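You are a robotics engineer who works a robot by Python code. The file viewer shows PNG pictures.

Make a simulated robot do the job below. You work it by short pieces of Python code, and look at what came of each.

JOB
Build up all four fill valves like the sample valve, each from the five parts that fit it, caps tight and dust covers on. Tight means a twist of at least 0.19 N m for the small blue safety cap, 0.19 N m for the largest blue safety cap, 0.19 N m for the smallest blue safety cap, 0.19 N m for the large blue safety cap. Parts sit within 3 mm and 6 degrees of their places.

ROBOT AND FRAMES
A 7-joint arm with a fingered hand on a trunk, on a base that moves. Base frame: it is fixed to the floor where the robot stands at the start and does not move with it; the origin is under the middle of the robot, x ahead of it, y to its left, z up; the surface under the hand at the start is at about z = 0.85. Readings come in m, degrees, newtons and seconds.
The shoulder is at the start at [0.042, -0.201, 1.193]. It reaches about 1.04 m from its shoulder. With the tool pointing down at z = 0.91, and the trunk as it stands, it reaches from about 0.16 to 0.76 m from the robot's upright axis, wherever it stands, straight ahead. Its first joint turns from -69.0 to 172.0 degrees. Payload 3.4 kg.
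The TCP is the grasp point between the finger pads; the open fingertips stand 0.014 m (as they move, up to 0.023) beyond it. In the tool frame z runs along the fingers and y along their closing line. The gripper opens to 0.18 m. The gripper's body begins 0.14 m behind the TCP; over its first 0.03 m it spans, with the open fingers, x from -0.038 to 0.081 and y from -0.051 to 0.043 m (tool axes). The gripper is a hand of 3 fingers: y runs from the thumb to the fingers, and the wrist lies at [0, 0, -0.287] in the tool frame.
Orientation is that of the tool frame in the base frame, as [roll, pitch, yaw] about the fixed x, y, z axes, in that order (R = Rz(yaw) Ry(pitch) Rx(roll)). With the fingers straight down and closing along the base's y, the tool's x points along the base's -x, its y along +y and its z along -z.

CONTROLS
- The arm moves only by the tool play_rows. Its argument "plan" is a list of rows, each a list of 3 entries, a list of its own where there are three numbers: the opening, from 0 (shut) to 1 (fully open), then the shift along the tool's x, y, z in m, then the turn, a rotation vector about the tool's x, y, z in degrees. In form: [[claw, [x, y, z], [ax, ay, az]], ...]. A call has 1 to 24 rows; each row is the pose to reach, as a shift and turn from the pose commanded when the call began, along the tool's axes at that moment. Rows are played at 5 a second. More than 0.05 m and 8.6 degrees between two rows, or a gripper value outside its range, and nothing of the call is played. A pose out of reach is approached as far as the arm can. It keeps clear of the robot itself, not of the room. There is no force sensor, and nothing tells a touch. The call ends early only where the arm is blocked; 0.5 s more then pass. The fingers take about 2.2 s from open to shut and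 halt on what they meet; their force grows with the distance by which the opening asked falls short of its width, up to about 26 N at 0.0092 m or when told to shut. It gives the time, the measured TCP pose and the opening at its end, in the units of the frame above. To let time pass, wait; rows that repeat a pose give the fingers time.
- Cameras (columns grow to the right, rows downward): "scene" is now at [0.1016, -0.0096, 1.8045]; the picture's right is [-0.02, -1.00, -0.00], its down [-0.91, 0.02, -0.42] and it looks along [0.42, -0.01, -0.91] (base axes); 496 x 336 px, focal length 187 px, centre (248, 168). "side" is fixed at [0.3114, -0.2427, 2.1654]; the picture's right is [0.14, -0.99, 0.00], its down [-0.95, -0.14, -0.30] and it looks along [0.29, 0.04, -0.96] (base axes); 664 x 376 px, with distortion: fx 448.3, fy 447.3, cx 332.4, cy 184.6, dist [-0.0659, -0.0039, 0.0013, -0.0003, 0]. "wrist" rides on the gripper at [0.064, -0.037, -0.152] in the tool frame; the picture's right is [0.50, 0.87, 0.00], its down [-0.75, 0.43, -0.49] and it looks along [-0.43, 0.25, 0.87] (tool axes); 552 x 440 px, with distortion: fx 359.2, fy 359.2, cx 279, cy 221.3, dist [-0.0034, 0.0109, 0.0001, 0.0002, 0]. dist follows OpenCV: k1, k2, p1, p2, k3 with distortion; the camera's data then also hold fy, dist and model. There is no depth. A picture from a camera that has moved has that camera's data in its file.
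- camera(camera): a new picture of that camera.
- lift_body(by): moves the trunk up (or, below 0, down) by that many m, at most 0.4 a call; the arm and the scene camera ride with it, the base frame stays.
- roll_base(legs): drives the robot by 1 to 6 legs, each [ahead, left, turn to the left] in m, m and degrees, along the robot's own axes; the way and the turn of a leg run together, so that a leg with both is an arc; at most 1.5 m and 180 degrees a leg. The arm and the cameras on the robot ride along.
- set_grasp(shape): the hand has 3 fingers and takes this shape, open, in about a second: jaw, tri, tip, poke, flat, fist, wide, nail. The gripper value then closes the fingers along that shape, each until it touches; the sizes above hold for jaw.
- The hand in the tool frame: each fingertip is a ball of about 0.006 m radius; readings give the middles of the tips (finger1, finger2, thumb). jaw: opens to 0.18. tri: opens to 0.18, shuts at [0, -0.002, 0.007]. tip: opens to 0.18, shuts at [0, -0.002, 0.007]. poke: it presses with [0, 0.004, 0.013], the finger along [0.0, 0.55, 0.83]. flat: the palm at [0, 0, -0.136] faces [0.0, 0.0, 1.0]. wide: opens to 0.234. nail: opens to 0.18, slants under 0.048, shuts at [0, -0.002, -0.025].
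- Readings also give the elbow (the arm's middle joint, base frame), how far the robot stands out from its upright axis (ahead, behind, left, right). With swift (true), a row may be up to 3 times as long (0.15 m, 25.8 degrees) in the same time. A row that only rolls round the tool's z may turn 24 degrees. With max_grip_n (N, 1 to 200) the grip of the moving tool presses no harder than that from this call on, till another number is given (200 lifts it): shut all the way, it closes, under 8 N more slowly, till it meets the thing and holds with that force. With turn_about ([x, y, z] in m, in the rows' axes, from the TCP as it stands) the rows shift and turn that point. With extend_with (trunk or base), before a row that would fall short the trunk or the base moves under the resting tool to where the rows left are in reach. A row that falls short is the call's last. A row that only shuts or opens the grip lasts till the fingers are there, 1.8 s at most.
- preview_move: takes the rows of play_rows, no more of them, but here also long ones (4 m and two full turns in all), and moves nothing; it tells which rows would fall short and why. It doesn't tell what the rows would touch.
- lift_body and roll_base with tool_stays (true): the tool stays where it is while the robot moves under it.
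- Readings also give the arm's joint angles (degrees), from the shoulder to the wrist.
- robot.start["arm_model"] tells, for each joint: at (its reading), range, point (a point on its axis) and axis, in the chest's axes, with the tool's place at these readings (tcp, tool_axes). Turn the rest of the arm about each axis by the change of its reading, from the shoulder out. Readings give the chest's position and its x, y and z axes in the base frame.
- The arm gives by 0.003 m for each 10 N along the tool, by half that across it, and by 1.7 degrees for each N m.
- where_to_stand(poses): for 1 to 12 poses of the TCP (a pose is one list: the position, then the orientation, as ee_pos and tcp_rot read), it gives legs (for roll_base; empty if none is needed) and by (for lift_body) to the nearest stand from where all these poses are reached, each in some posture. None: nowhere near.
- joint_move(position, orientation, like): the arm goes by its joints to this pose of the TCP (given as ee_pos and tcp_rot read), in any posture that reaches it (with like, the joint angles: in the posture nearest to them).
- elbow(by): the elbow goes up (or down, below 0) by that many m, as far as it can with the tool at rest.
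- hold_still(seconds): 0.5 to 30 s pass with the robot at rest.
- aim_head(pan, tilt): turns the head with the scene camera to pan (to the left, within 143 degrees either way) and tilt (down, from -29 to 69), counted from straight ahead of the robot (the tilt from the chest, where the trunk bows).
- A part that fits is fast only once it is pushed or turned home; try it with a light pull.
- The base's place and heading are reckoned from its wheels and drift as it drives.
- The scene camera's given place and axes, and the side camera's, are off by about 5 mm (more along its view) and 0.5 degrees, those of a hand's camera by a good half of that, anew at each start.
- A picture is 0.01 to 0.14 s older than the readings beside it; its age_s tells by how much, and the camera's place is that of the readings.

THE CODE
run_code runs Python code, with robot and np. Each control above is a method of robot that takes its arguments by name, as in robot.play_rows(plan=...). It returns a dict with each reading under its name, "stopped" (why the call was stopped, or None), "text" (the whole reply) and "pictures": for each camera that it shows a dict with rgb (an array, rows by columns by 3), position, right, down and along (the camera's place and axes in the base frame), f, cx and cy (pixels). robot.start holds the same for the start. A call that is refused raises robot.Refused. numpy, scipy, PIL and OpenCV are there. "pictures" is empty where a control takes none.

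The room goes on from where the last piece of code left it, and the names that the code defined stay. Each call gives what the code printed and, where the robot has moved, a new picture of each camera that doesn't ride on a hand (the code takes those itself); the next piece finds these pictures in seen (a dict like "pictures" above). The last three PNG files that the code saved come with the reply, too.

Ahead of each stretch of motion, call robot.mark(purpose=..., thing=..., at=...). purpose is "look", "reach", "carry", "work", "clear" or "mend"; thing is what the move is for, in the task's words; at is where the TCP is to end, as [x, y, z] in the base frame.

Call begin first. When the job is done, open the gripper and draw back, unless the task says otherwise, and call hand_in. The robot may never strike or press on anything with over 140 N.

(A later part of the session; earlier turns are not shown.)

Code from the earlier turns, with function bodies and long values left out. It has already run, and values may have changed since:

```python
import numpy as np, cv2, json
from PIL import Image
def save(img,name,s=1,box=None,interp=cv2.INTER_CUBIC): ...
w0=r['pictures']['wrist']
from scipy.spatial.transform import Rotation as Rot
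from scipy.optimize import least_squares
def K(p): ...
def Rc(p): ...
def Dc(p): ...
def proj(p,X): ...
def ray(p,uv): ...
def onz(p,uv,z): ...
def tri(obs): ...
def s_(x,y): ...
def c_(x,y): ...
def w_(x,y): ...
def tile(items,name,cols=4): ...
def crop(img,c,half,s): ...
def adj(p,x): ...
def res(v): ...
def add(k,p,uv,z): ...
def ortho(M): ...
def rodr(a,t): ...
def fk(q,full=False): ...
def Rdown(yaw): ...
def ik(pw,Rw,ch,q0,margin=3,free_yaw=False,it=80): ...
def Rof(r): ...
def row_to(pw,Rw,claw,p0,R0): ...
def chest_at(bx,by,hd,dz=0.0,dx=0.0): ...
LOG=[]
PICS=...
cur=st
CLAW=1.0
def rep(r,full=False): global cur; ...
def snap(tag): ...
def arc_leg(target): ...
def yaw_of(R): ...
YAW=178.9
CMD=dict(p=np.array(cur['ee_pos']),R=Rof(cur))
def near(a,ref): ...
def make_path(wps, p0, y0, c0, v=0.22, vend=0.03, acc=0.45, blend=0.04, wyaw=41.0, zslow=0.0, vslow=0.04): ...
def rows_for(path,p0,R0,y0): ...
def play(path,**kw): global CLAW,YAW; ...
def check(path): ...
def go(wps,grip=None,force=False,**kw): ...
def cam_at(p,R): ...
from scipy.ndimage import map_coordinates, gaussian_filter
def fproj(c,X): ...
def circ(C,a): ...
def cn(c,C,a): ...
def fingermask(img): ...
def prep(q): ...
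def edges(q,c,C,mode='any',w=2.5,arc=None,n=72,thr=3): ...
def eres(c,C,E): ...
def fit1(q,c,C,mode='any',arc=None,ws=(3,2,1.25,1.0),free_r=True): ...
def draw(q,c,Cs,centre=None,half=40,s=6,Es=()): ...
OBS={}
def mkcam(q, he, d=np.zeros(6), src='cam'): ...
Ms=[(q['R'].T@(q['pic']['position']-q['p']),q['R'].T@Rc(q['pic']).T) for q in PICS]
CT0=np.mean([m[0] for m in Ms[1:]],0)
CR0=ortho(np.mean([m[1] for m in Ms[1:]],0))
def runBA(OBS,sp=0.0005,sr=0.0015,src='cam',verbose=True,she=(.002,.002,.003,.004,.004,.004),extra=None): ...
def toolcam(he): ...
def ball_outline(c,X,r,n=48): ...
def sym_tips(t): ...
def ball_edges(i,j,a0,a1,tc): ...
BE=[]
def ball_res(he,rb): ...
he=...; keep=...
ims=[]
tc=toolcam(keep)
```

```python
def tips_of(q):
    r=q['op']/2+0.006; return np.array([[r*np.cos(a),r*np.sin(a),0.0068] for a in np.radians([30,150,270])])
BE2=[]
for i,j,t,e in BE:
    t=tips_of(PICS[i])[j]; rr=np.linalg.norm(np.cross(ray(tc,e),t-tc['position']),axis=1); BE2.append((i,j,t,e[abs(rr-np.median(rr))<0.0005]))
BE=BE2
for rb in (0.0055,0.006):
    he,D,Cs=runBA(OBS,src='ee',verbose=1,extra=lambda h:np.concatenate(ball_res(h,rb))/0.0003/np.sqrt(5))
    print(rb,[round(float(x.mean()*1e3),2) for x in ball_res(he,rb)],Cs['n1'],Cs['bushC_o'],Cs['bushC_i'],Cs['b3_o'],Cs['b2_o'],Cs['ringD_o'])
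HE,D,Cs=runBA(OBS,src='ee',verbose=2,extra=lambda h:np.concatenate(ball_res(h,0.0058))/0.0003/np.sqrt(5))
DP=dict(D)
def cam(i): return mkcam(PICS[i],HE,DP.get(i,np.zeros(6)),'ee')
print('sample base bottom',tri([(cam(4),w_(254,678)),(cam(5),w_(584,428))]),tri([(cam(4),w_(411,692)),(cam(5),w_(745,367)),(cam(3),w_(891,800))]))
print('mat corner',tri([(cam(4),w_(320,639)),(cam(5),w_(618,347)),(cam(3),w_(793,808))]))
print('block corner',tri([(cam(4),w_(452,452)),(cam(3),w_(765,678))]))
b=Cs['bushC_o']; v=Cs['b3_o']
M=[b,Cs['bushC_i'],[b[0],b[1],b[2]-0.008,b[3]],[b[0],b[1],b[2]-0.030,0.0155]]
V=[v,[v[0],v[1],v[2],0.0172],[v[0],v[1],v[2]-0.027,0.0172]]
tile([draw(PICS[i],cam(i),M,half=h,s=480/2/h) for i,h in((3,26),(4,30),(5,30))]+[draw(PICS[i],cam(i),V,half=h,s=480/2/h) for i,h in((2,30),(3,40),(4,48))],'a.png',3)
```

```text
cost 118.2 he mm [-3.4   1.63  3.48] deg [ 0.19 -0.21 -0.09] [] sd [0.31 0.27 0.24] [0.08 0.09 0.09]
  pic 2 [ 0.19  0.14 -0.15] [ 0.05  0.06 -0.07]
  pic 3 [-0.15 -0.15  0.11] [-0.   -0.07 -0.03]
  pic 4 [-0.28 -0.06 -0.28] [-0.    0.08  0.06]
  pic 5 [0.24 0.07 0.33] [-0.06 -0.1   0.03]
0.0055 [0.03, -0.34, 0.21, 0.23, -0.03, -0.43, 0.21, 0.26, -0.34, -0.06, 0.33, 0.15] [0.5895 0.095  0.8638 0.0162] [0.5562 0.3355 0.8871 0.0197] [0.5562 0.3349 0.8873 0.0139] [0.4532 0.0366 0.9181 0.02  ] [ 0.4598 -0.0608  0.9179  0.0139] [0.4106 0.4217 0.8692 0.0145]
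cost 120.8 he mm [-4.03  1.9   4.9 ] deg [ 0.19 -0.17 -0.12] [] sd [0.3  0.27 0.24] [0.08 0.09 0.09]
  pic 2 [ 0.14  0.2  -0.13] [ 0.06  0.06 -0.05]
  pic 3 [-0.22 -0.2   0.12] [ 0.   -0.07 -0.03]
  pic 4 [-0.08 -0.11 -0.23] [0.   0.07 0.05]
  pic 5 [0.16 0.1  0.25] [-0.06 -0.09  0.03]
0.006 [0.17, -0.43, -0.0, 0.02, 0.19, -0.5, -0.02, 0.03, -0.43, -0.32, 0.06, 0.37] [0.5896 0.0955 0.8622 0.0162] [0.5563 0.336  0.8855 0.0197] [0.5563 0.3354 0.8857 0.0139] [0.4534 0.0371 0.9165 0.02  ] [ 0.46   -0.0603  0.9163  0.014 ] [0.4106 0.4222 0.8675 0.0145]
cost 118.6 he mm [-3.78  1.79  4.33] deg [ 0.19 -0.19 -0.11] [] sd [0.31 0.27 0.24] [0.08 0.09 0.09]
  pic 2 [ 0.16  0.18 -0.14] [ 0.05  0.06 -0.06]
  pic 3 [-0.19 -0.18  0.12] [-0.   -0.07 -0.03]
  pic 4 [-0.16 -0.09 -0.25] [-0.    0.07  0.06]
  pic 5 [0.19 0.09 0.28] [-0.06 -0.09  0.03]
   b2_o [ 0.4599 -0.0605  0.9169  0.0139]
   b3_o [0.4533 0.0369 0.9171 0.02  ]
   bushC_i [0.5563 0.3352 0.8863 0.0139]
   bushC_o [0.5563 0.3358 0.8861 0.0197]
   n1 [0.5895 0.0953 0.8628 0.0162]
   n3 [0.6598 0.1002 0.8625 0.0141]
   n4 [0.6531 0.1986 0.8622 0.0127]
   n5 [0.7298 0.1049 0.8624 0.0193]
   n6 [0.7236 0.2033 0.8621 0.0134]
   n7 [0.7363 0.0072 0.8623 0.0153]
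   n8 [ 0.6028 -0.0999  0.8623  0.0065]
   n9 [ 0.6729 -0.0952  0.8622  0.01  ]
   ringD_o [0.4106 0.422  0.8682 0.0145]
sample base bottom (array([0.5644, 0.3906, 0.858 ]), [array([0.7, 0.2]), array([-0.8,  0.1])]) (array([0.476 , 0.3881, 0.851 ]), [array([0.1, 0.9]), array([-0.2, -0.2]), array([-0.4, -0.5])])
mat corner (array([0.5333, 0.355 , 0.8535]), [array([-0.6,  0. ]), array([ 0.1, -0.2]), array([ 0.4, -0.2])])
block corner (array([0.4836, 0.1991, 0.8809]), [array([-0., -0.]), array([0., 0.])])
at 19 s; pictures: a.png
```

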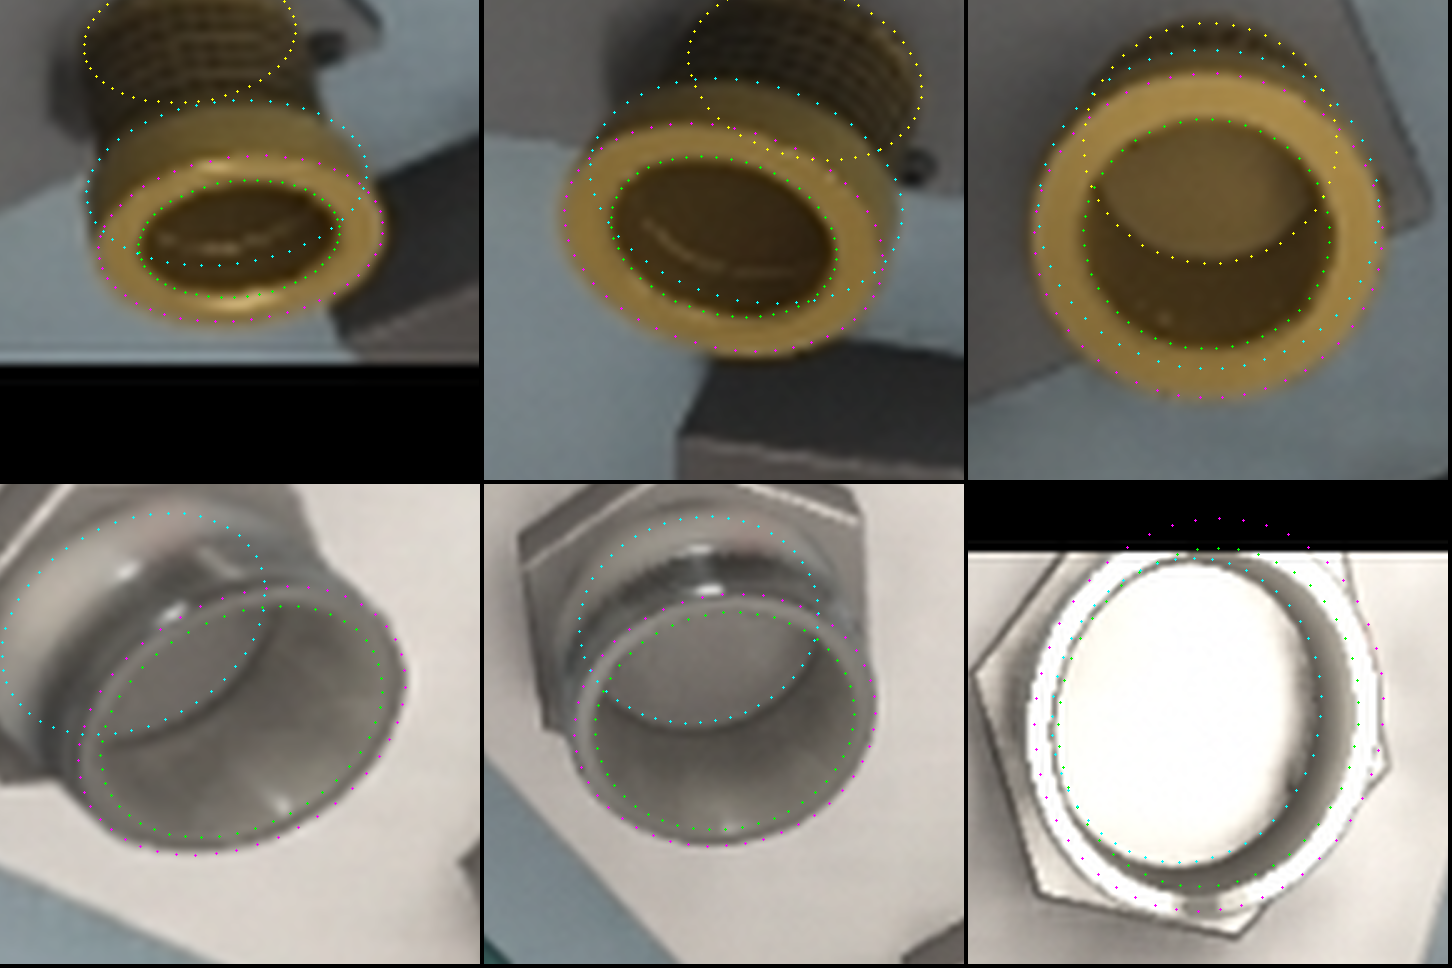

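```python
def sync(a=0.5):
    global YAW
    CMD['p']=np.array(cur['ee_pos'],float)
    e=Rot.from_matrix(Rof(cur)@CMD['R'].T).as_rotvec()
    CMD['R']=Rot.from_rotvec(a*e).as_matrix()@CMD['R']
def cam(i):
    if i in DP: return mkcam(PICS[i],HE,DP[i],'ee')
    return mkcam(PICS[i],HE,src='ee')
TIPZ=0.0068
sync()
robot.mark(purpose='reach',thing='largest brass strainer',at=[0.5563,0.3355,0.889])
r=go([([0.5563,0.3355,0.975],203,0.058),([0.5563,0.3355,0.925],203,0.058)])
i=snap('hover bushC'); q=PICS[i]
for nm,src in (('ee','ee'),('cam','cam')):
    c=mkcam(q,HE,src=src)
    Ci,E,m=fit1(q,c,[0.5563,0.3355,0.8862,0.0139],'out+',ws=(6,3,1.5,1)); Co,E2,m2=fit1(q,c,[Ci[0],Ci[1],0.8862,0.020],[-.7,-.5,.3],ws=(2,1.5,1))
    print(nm,Ci,m,Co,m2)
save(q['pic']['rgb'],'a.png',2); Image.fromarray(draw(q,c,[Ci,Co],half=80,s=5)).save('b.png')
```

```text
t=20.7 pos [0.553, 0.3331, 0.926] rot [-179.9, -0.4, -156.9] open 0.0579 q [79.5, 68.1, -89.7, 118.7, -98.7, 83.5, 141.8] elbow [0.4911, -0.0104, 1.2633]  
   meas-cmd mm [-3.3 -2.4  1. ] deg [-0.25  0.33  0.1 ]
pic 6 hover bushC
ee [0.5562 0.3356 0.8862 0.0142] 0.24644508716606173 [0.5568 0.3358 0.8862 0.02  ] 0.18250103633703013
cam [0.5567 0.3362 0.8862 0.0142] 0.24458808336569993 [0.5573 0.3364 0.8862 0.0199] 0.17955047330268636
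at 21 s; pictures: scene, side, a.png, b.png
```

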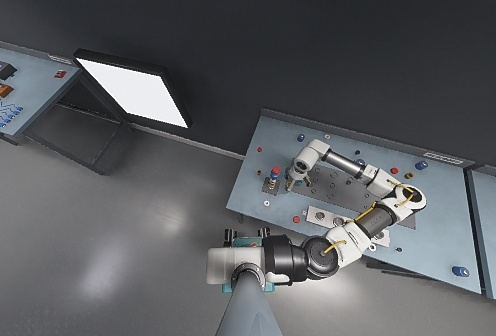

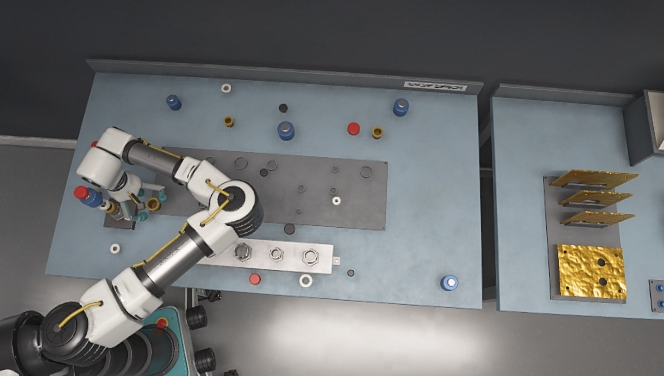

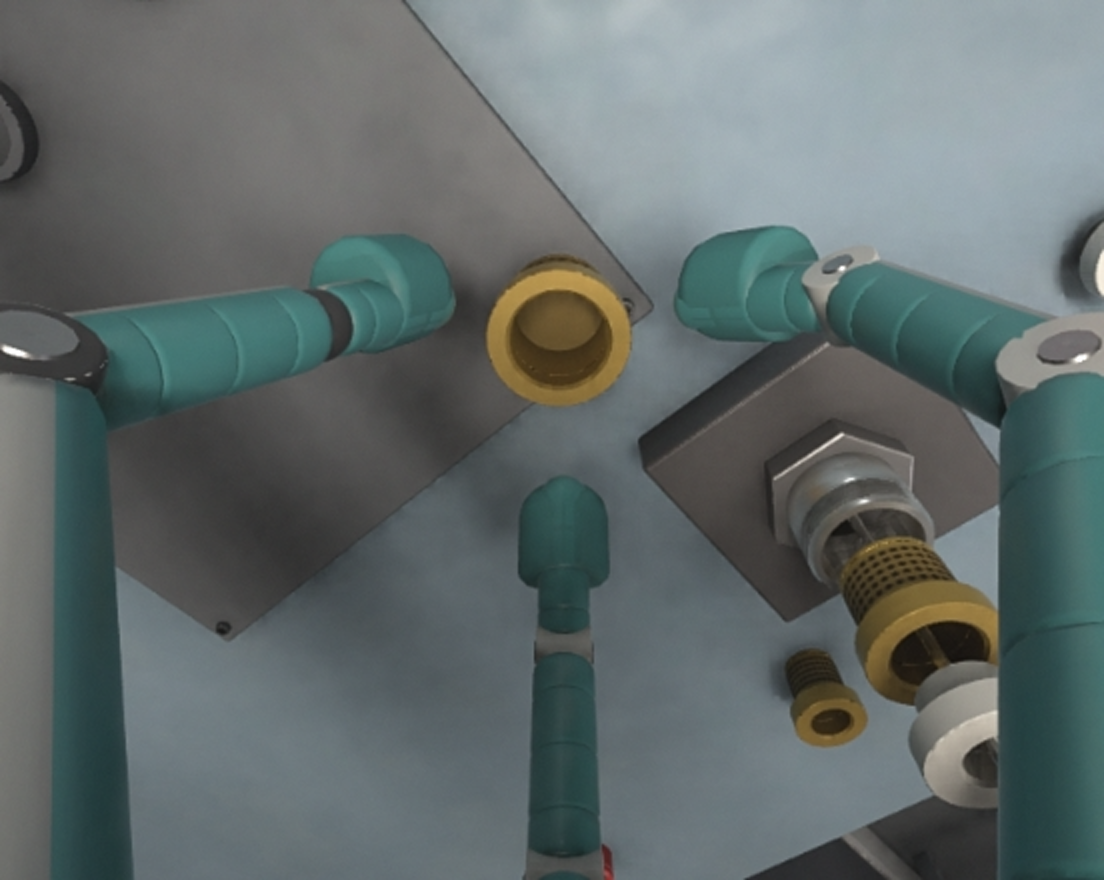

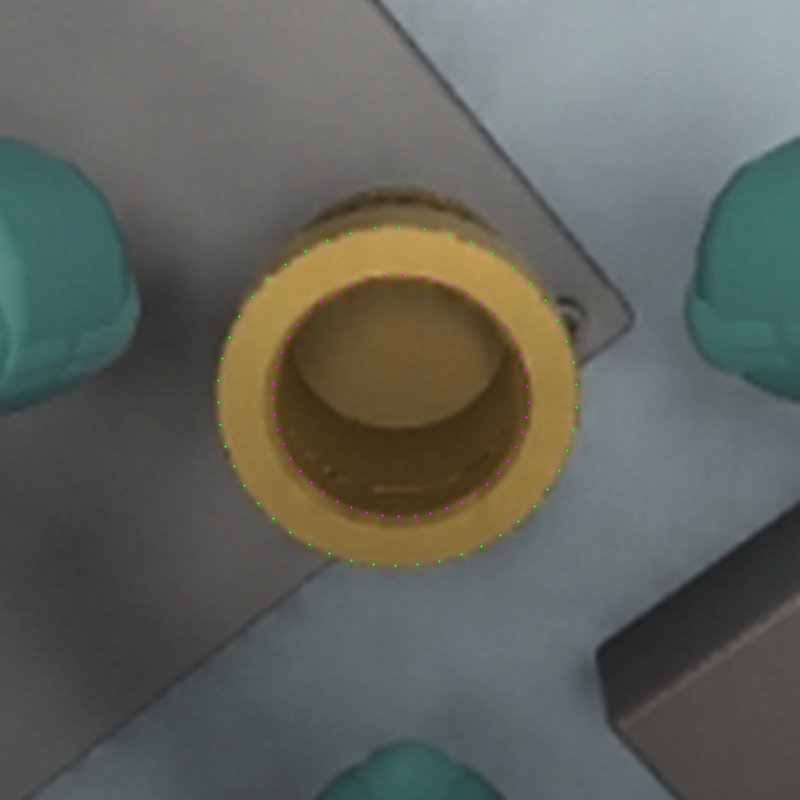

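```python
def moveby_meas(target,**kw):
    sync(0); return go([(np.array(target,float),kw.pop('yaw',None),kw.pop('op',None))],**kw)
sync(0)
r=go([([0.5568,0.3359,0.908],None,0.052),([0.5568,0.3359,0.889],None,0.05)],v=0.08,blend=0.01)
i=snap('at bushC'); q=PICS[i]
def toolfit(i,C,mode,**kw):
    q=PICS[i]; c=cam(i); C,E,m=fit1(q,c,C,mode,**kw); return C,m
for nm in ('ee','cam'):
    c=mkcam(q,HE,src=nm)
    Co,E2,m2=fit1(q,c,[0.5568,0.3359,0.8862,0.020],[-.7,-.5,.3],ws=(5,2,1.5,1)); print(nm,Co,m2)
Image.fromarray(draw(q,c,[Co],half=100,s=5)).save('b.png')
```

```text
t=21.8 pos [0.5596, 0.3356, 0.8878] rot [180.0, -0.2, -156.8] open 0.0498 q [78.7, 66.6, -93.8, 116.2, -101.1, 79.2, 141.5] elbow [0.497, -0.0054, 1.2545]  
   meas-cmd mm [ 2.8 -0.3 -1.2] deg [-0.08  0.18  0.2 ]
pic 7 at bushC
ee [0.5576 0.3351 0.8862 0.0199] 0.22991071916388586
cam [0.5577 0.3354 0.8862 0.0199] 0.20775535198171344
at 22 s; pictures: scene, side, b.png
```

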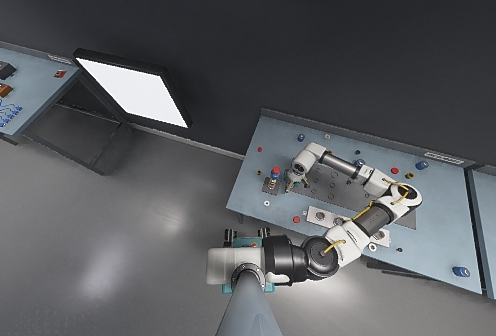

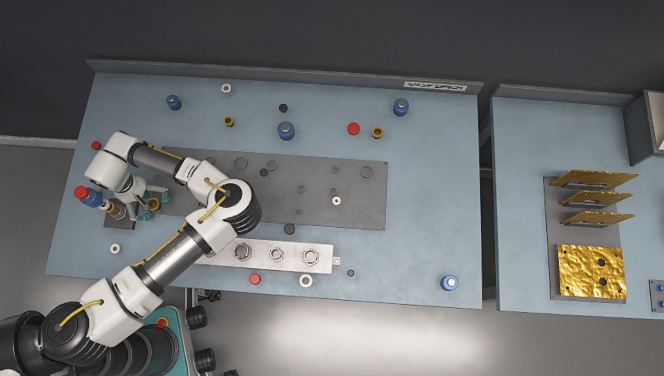

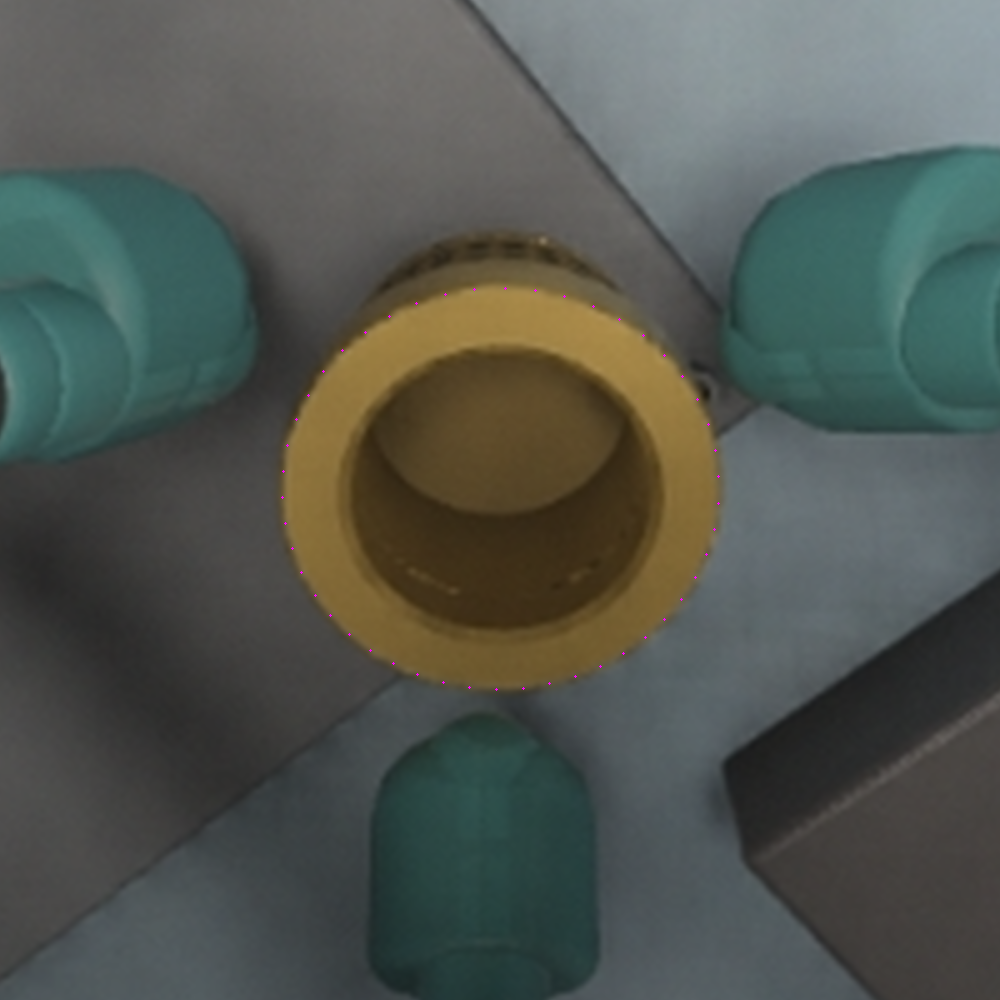

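```python
sync(0)
def rel(i,C): 
    q=PICS[i]; return np.array(C[:3])-q['p']
def nudge(d,op=None,v=0.02,grip=None,yaw=None):
    return go([(CMD['p']+np.array(d,float),yaw,op)],v=v if op is None else max(v,0.02),vend=0.01,grip=grip)
r=play(np.array([np.r_[CMD['p']+np.array([-0.002,-0.0004,0.001])*f,YAW,o/0.18] for f,o in((0.5,0.0455),(1,0.0455))]))
i=snap('at bushC 2'); q=PICS[i]; c=cam(i)
Co,E2,m2=fit1(q,c,[0.5572,0.3355,0.8862,0.020],[-.7,-.5,.3],ws=(5,2,1.5,1)); print(Co,m2,rel(i,Co)*1e3)
Image.fromarray(draw(q,c,[Co],half=100,s=4)).save('b.png')
```

```text
t=22.6 pos [0.5561, 0.3358, 0.8898] rot [180.0, -0.2, -156.8] open 0.0466 q [78.8, 66.8, -93.7, 116.6, -101.1, 79.3, 141.7] elbow [0.496, -0.0022, 1.2518]  
   meas-cmd mm [-1.5  0.6  1. ] deg [-0.08  0.18  0.2 ]
pic 8 at bushC 2
[0.5576 0.3363 0.8862 0.0201] 0.17518684219820857 [ 1.4509  0.5423 -3.6   ]
at 23 s; pictures: scene, side, b.png
```

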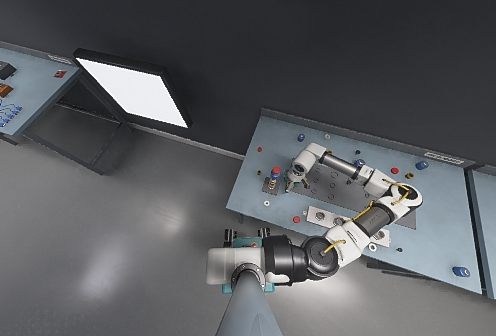

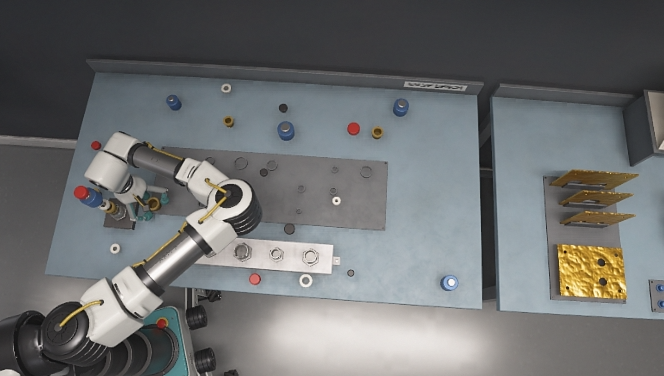

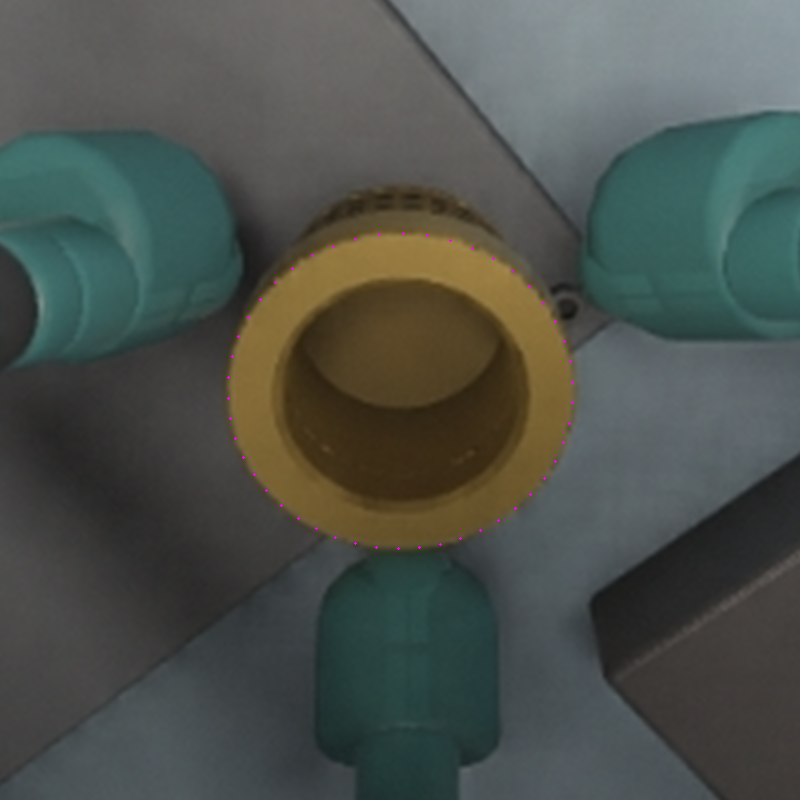

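```python
a=robot.camera(camera='wrist')['pictures']['wrist']; print(a['position'],PICS[8]['pic']['position'],PICS[7]['pic']['position'])
rep(robot.hold_still(seconds=0.5))
i=snap('at bushC 3'); q=PICS[i]; c=cam(i)
Co,E2,m2=fit1(q,c,[0.5572,0.3355,0.8862,0.020],[-.7,-.5,.3],ws=(5,2,1.5,1)); print(Co,m2,rel(i,Co)*1e3, q['pic']['position'])
for l in LOG:
    ch=(np.array(l['chest position']),ortho(np.array(l['chest axes']).T)); p,R=fk(np.array(l['joint angles']))
    print(l['clock'],l['ee_pos'],np.round((ch[0]+ch[1]@p-l['ee_pos'])*1e3,1),l['chest position'],l['chest axes'][2],l['robot x, y, heading'],l['trunk travel left (down, up)'])
```

```text
[0.514  0.2765 1.0433] [0.514  0.2765 1.0433] [0.5167 0.2773 1.0411]
t=23.1 pos [0.556, 0.3358, 0.8899] rot [180.0, -0.2, -156.8] open 0.0466 q [78.8, 66.8, -93.7, 116.6, -101.1, 79.3, 141.7] elbow [0.496, -0.0022, 1.2518]  
pic 9 at bushC 3
[0.5575 0.3363 0.8862 0.02  ] 0.17105525222262793 [ 1.5398  0.5276 -3.7   ] [0.5139 0.2765 1.0434]
2.1 [0.4808, -0.2099, 1.0911] [-4.5  3.2  1.7] [0.0076, -0.0063, 1.2924] [0.018, -0.0046, 0.9998] [0.0003, 0.0018, 0.1] [-0.4, 0.142]
11.4 [0.465, -0.2227, 1.0914] [-4.9  2.   3.2] [0.101, 0.4046, 1.2935] [0.0157, -0.0004, 0.9999] [0.0945, 0.4153, 24.0] [-0.4, 0.142]
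14.0 [0.4397, -0.0587, 1.0101] [-4.9  2.5  3.6] [0.1009, 0.4059, 1.2909] [0.0164, 0.0004, 0.9999] [0.0945, 0.4153, 24.0] [-0.4, 0.142]
16.6 [0.4606, 0.1022, 1.0015] [-3.5  2.2  3.1] [0.1022, 0.4069, 1.2952] [0.0159, 0.0005, 0.9999] [0.0946, 0.4153, 24.0] [-0.4, 0.142]
19.0 [0.5357, 0.2836, 1.0407] [-3.8  3.1  3.7] [0.103, 0.4091, 1.2959] [0.0171, 0.0016, 0.9999] [0.0946, 0.4153, 24.0] [-0.4, 0.142]
20.7 [0.553, 0.3331, 0.926] [-3.4  2.3  1.2] [0.103, 0.4083, 1.2954] [0.0171, 0.0019, 0.9999] [0.0946, 0.4153, 24.0] [-0.4, 0.142]
21.8 [0.5596, 0.3356, 0.8878] [-3.8  2.8  4.1] [0.1043, 0.4088, 1.2944] [0.018, 0.0023, 0.9998] [0.0945, 0.4153, 24.0] [-0.4, 0.142]
22.6 [0.5561, 0.3358, 0.8898] [-1.5  2.4  3.9] [0.1043, 0.4088, 1.2944] [0.0179, 0.0023, 0.9998] [0.0945, 0.4153, 24.0] [-0.4, 0.142]
23.1 [0.556, 0.3358, 0.8899] [-1.4  2.4  3.8] [0.1043, 0.4088, 1.2944] [0.0179, 0.0023, 0.9998] [0.0945, 0.4153, 24.0] [-0.4, 0.142]
at 23 s; pictures: scene, side
```

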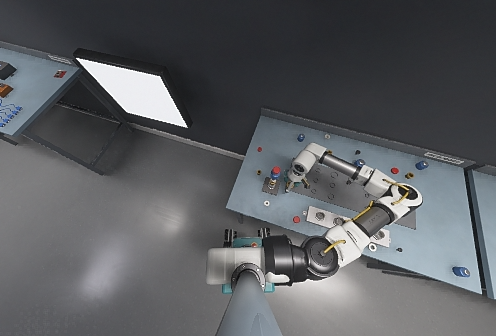

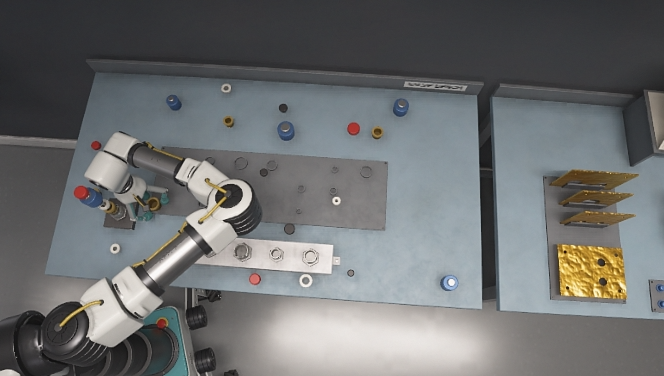

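```python
def grip(d=(0,0,0),n=8,first=None):
    p=CMD['p']+np.array(d,float); rows=[]
    if np.linalg.norm(d)>0: rows.append(np.r_[p,YAW,CLAW if first is None else first/0.18])
    rows.append(np.r_[p,YAW,0.0])
    return play(np.array(rows),max_grip_n=n)
r=grip((0.0008,0.0002,-0.0003),8); print(r['fingertips'])
i=snap('grip bushC'); q=PICS[i]; c=cam(i)
Co,E2,m2=fit1(q,c,[0.5572,0.3355,0.8862,0.020],[-.7,-.5,.3],ws=(5,2,1.5,1)); print(Co,m2,rel(i,Co)*1e3)
Image.fromarray(draw(q,c,[Co,[Co[0],Co[1],0.8562,0.016],[Co[0],Co[1],0.8782,0.02]],half=70,s=7)).save('b.png')
```

```text
t=24.7 pos [0.556, 0.3357, 0.8898] rot [180.0, -0.2, -156.8] open 0.0368 q [78.7, 66.8, -93.7, 116.6, -101.1, 79.3, 141.7] elbow [0.496, -0.0022, 1.2518]  
   meas-cmd mm [-2.4  0.3  1.3] deg [-0.08  0.18  0.2 ]
[[0.0193, 0.0116, 0.0072], [-0.0203, 0.0118, 0.0069], [0.0, -0.0241, 0.0068]]
pic 10 grip bushC
[0.5571 0.3365 0.8862 0.02  ] 0.18433607886980194 [ 1.0501  0.7878 -3.6   ]
at 25 s; pictures: scene, side, b.png
```

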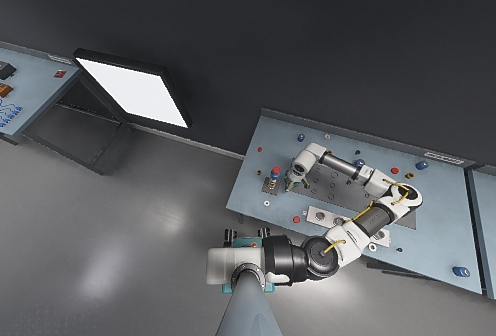

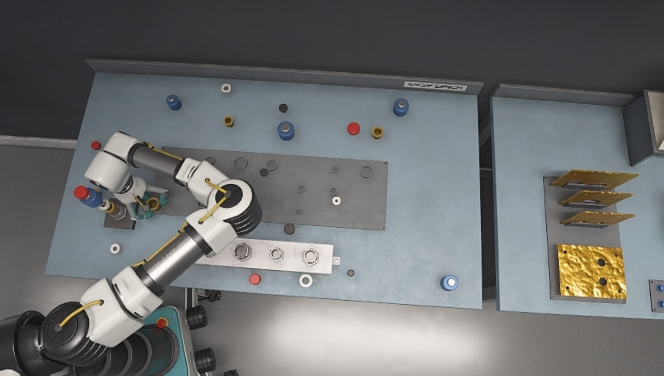

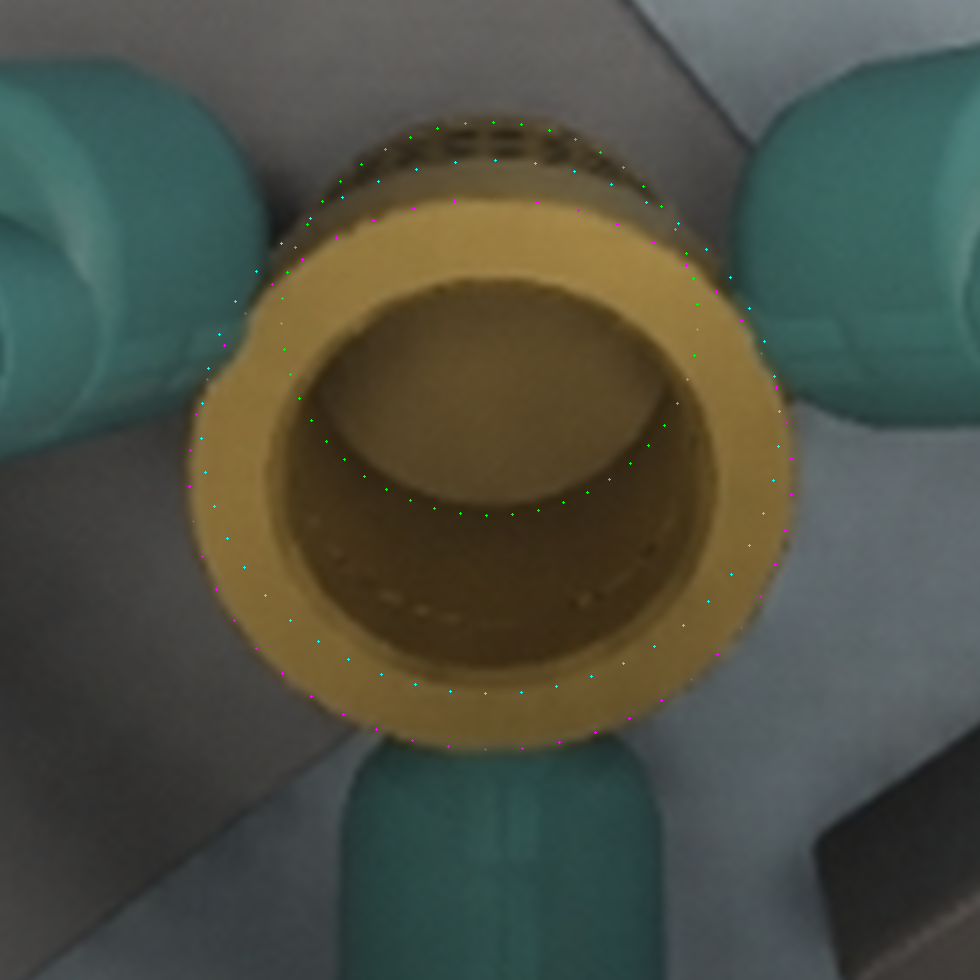

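```python
V={3:np.array([0.4533,0.0369,0.917]),2:np.array([0.4599,-0.0605,0.917])}
robot.mark(purpose='carry',thing='largest brass strainer',at=[0.4533,0.0369,0.9285])
p=CMD['p']
r=go([([p[0],p[1],0.985],None,None),([0.4538,0.0365,0.99],None,None),([0.4538,0.0365,0.967],None,None)],blend=[0.05,0.02],zslow=0.012,vslow=0.03,vend=0.015)
print(r['fingertips'])
i=snap('hover v3 bush'); q=PICS[i]; c=cam(i); p=q['p']
Co,E2,m2=fit1(q,c,[p[0]+.001,p[1]+.001,p[2]-0.0036,0.020],[-.7,-.5,.3],ws=(5,2,1.5,1)); print(Co,m2,rel(i,Co)*1e3)
save(q['pic']['rgb'],'a.png',2)
Image.fromarray(draw(q,c,[Co,[Co[0],Co[1],Co[2]-0.03,0.016],[*V[3],0.020],[*V[3],0.0174]],centre=(281,160),half=80,s=7)).save('b.png')
```

```text
t=28.8 pos [0.4548, 0.0361, 0.9673] rot [179.9, -0.2, -157.0] open 0.0361 q [84.7, 125.0, -92.9, 128.1, -92.4, 81.7, 93.9] elbow [0.1546, -0.1445, 1.3099]  
   meas-cmd mm [ 1.  -0.4  0.3] deg [ 0.01  0.22 -0.  ]
[[0.0194, 0.0126, 0.0079], [-0.0213, 0.0122, 0.007], [0.0, -0.0241, 0.0068]]
pic 11 hover v3 bush
[0.456  0.0366 0.9637 0.0196] 0.2672653515843362 [ 1.2223  0.5112 -3.6   ]
at 29 s; pictures: scene, side, a.png, b.png
```

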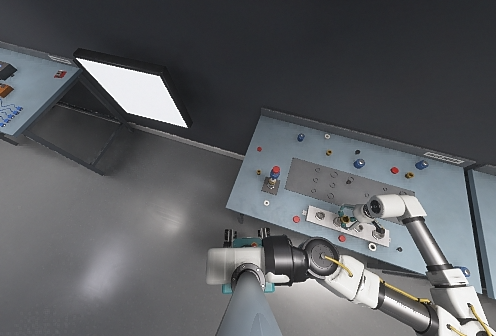

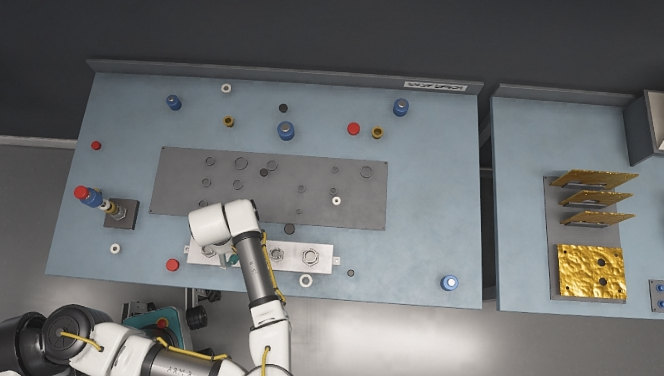

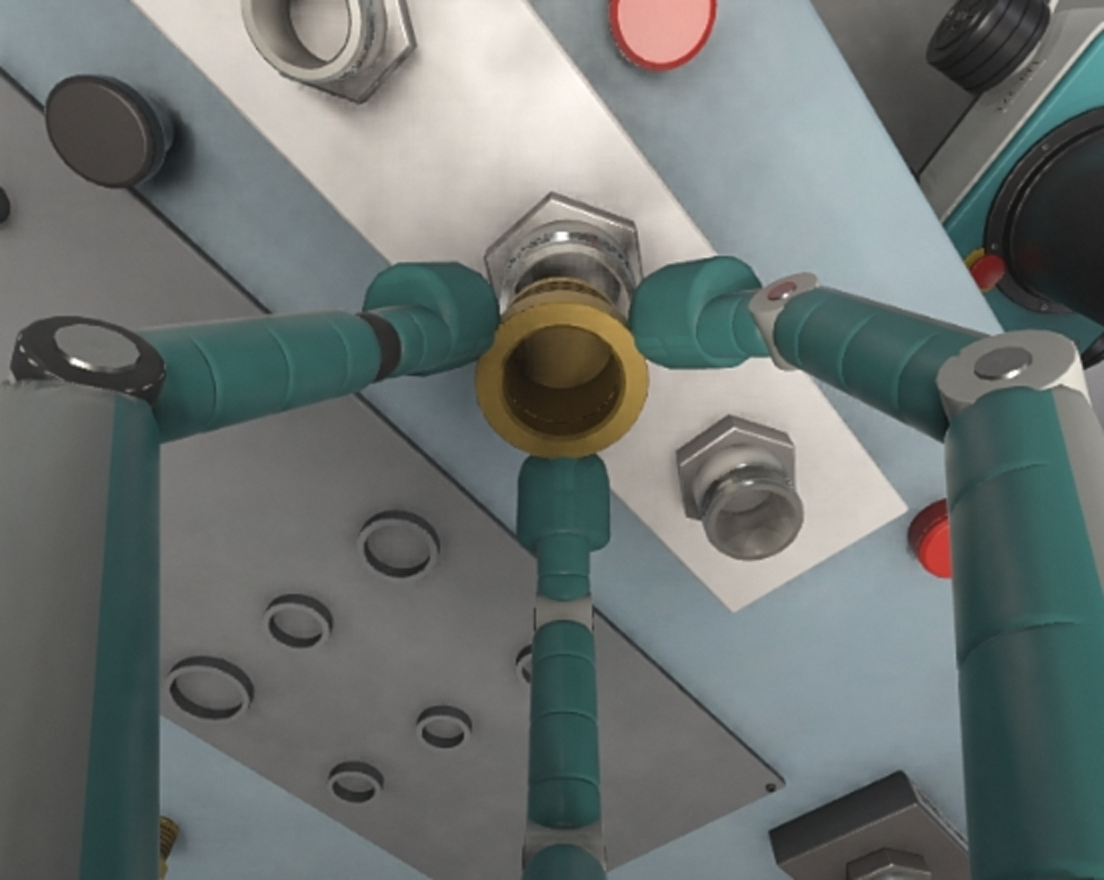

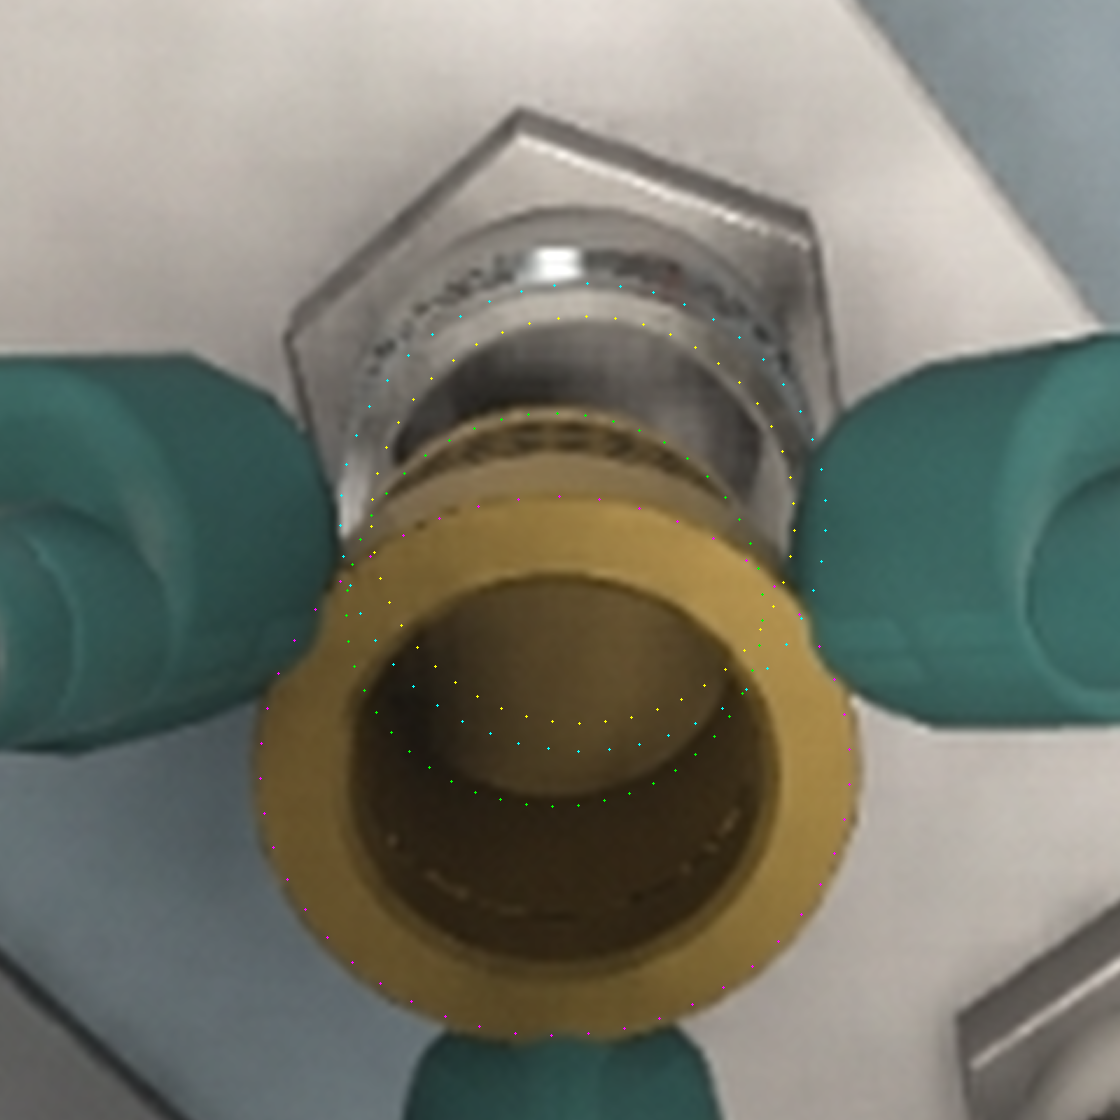

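```python
i=11;q=PICS[i];c=cam(i)
Bi,E,m=fit1(q,c,[*V[3],0.0174],'out+',arc=(0,60),ws=(2.5,1.5,1),free_r=False); print('bore',Bi,m)
Bi2,E,m=fit1(q,c,[*V[3],0.0174],'out+',arc=(0,65),ws=(2.5,1.5,1)); print('bore free r',Bi2,m)
Ft,E2,m=fit1(q,c,[Co[0],Co[1],Co[2]-0.03,0.0163],[-.7,-.1,.7],arc=(0,40),ws=(2.5,1.5,1),free_r=False); print('foot',Ft,m)
for j in (9,10,11):
    qq=PICS[j]; tc=toolcam(HE); 
    cc=mkcam(dict(pic=qq['pic'],R=Rdown(203),p=np.zeros(3)),HE,src='ee')
    a_,_,m1=fit1(qq,cc,[0.001,0.0005,-0.0036,0.0142],'out+',arc=(0,70),ws=(3,1.5,1))
    b_,_,m2=fit1(qq,cc,[0.001,0.0005,-0.0036,0.020],'any',arc=(180,100),ws=(3,1.5,1))
    f_,_,m3=fit1(qq,cc,[0.001,0.0005,-0.0316,0.0142],'out-',arc=(180,55),ws=(3,1.5,1),free_r=False)
    g_,_,m4=fit1(qq,cc,[0.001,0.0005,-0.0336,0.0163],[-.7,-.1,.7],arc=(0,35),ws=(3,1.5,1),free_r=False)
    print(j,a_*1e3,b_*1e3,f_*1e3,g_*1e3)
tile([crop(PICS[j]['pic']['rgb'],(281,180),60,6) for j in (10,11)],'a.png',2)
Image.fromarray(draw(q,c,[Bi,Ft],centre=(281,150),half=50,s=9,Es=[E,E2])).save('b.png')
```

```text
bore [0.4532 0.0373 0.917  0.0174] 0.155558817808794
bore free r [0.4529 0.0357 0.917  0.0159] 0.19667202654721477
foot [0.4559 0.0363 0.9337 0.0163] 0.18945107087581323
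9 [ 0.7625  0.2559 -3.6    14.1775] [ 1.4343  0.6426 -3.6    20.1206] [  1.4373   0.3653 -31.6     14.2   ] [  1.1452   0.3524 -33.6     16.3   ]
10 [ 0.2503  0.5021 -3.6    14.1091] [ 0.9742  0.9964 -3.6    20.137 ] [  1.0236   0.7069 -31.6     14.2   ] [  0.7266   0.7054 -33.6     16.3   ]
11 [ 1.2369  0.7371 -3.6    14.7347] [ 1.3191  0.5981 -3.6    20.31  ] [  1.3005   0.3657 -31.6     14.2   ] [  1.1059   0.2664 -33.6     16.3   ]
at 29 s; pictures: a.png, b.png
```

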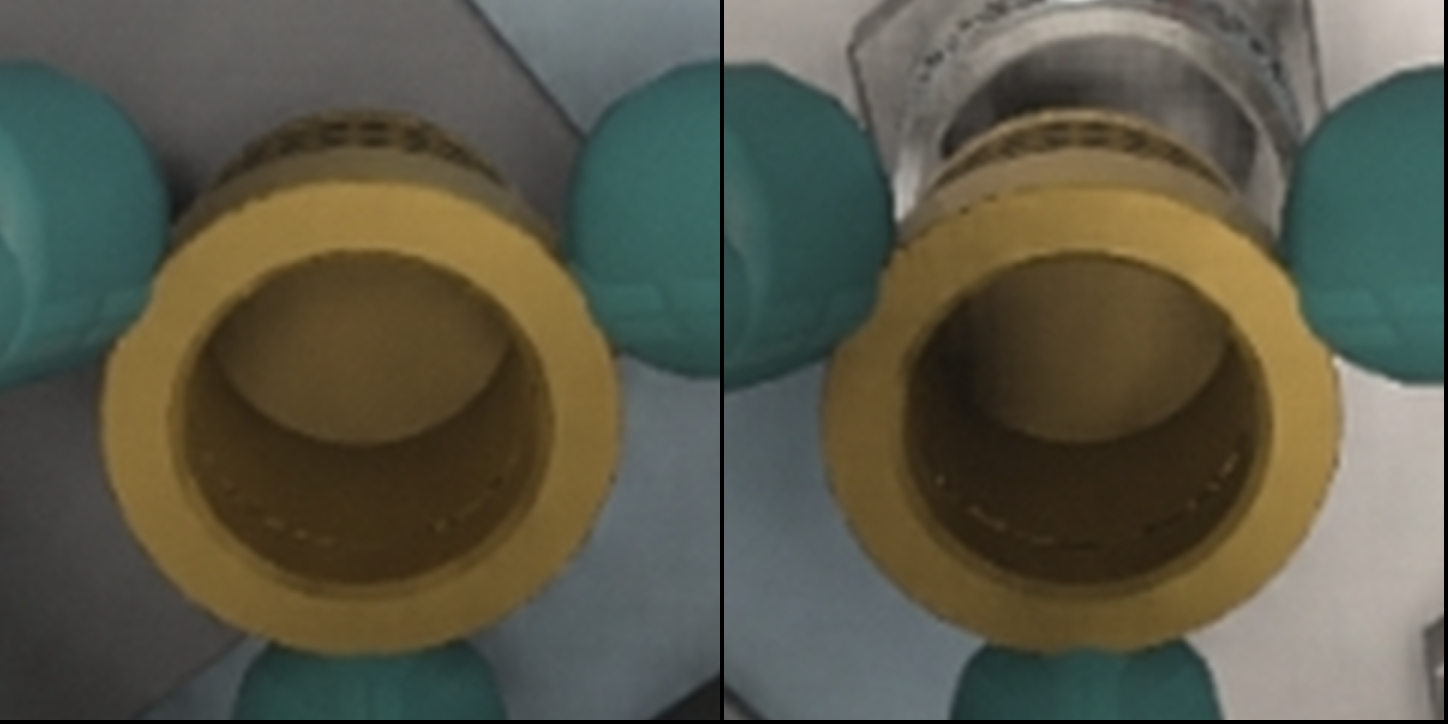

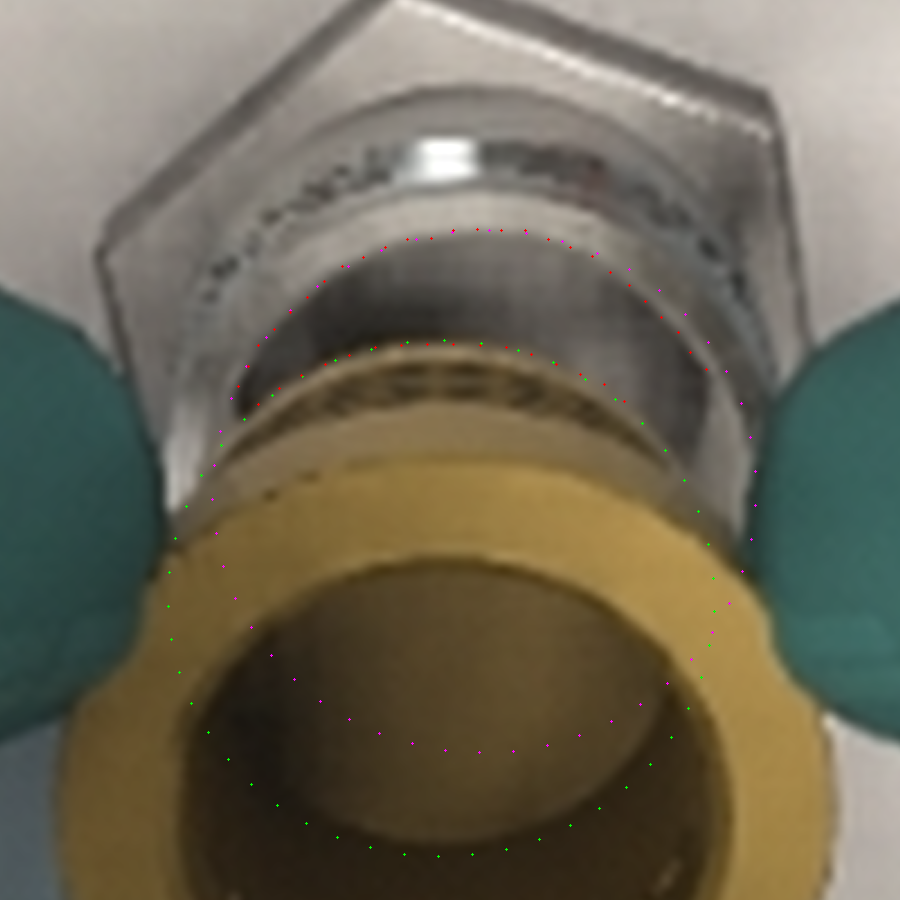

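```python
p=CMD['p']+[-0.0022,0.0005,0]
r=go([([p[0],p[1],0.960],None,None),([p[0],p[1],0.9533],None,None)],v=0.03,vend=0.012,blend=0.003)
i=snap('mouth v3 bush'); q=PICS[i]; c=cam(i); p=q['p']
Ft,E2,m=fit1(q,c,[p[0]+.0011,p[1]+.0003,p[2]-0.0336,0.0163],[-.7,-.1,.7],arc=(0,35),ws=(2,1.5,1),free_r=False); print('foot',Ft,m)
Image.fromarray(draw(q,c,[[*V[3],0.0200],Ft,[*V[3],0.0174]],centre=(281,150),half=55,s=9)).save('b.png')
```

```text
t=29.8 pos [0.4511, 0.0367, 0.9533] rot [179.9, -0.2, -157.0] open 0.0361 q [84.2, 125.0, -94.9, 128.2, -93.7, 79.6, 94.1] elbow [0.1546, -0.1445, 1.3099]  
   meas-cmd mm [-0.5 -0.3  0. ] deg [ 0.01  0.22 -0.  ]
pic 12 mouth v3 bush
foot [0.4522 0.037  0.9197 0.0163] 0.15632187772202052
at 30 s; pictures: scene, side, b.png
```

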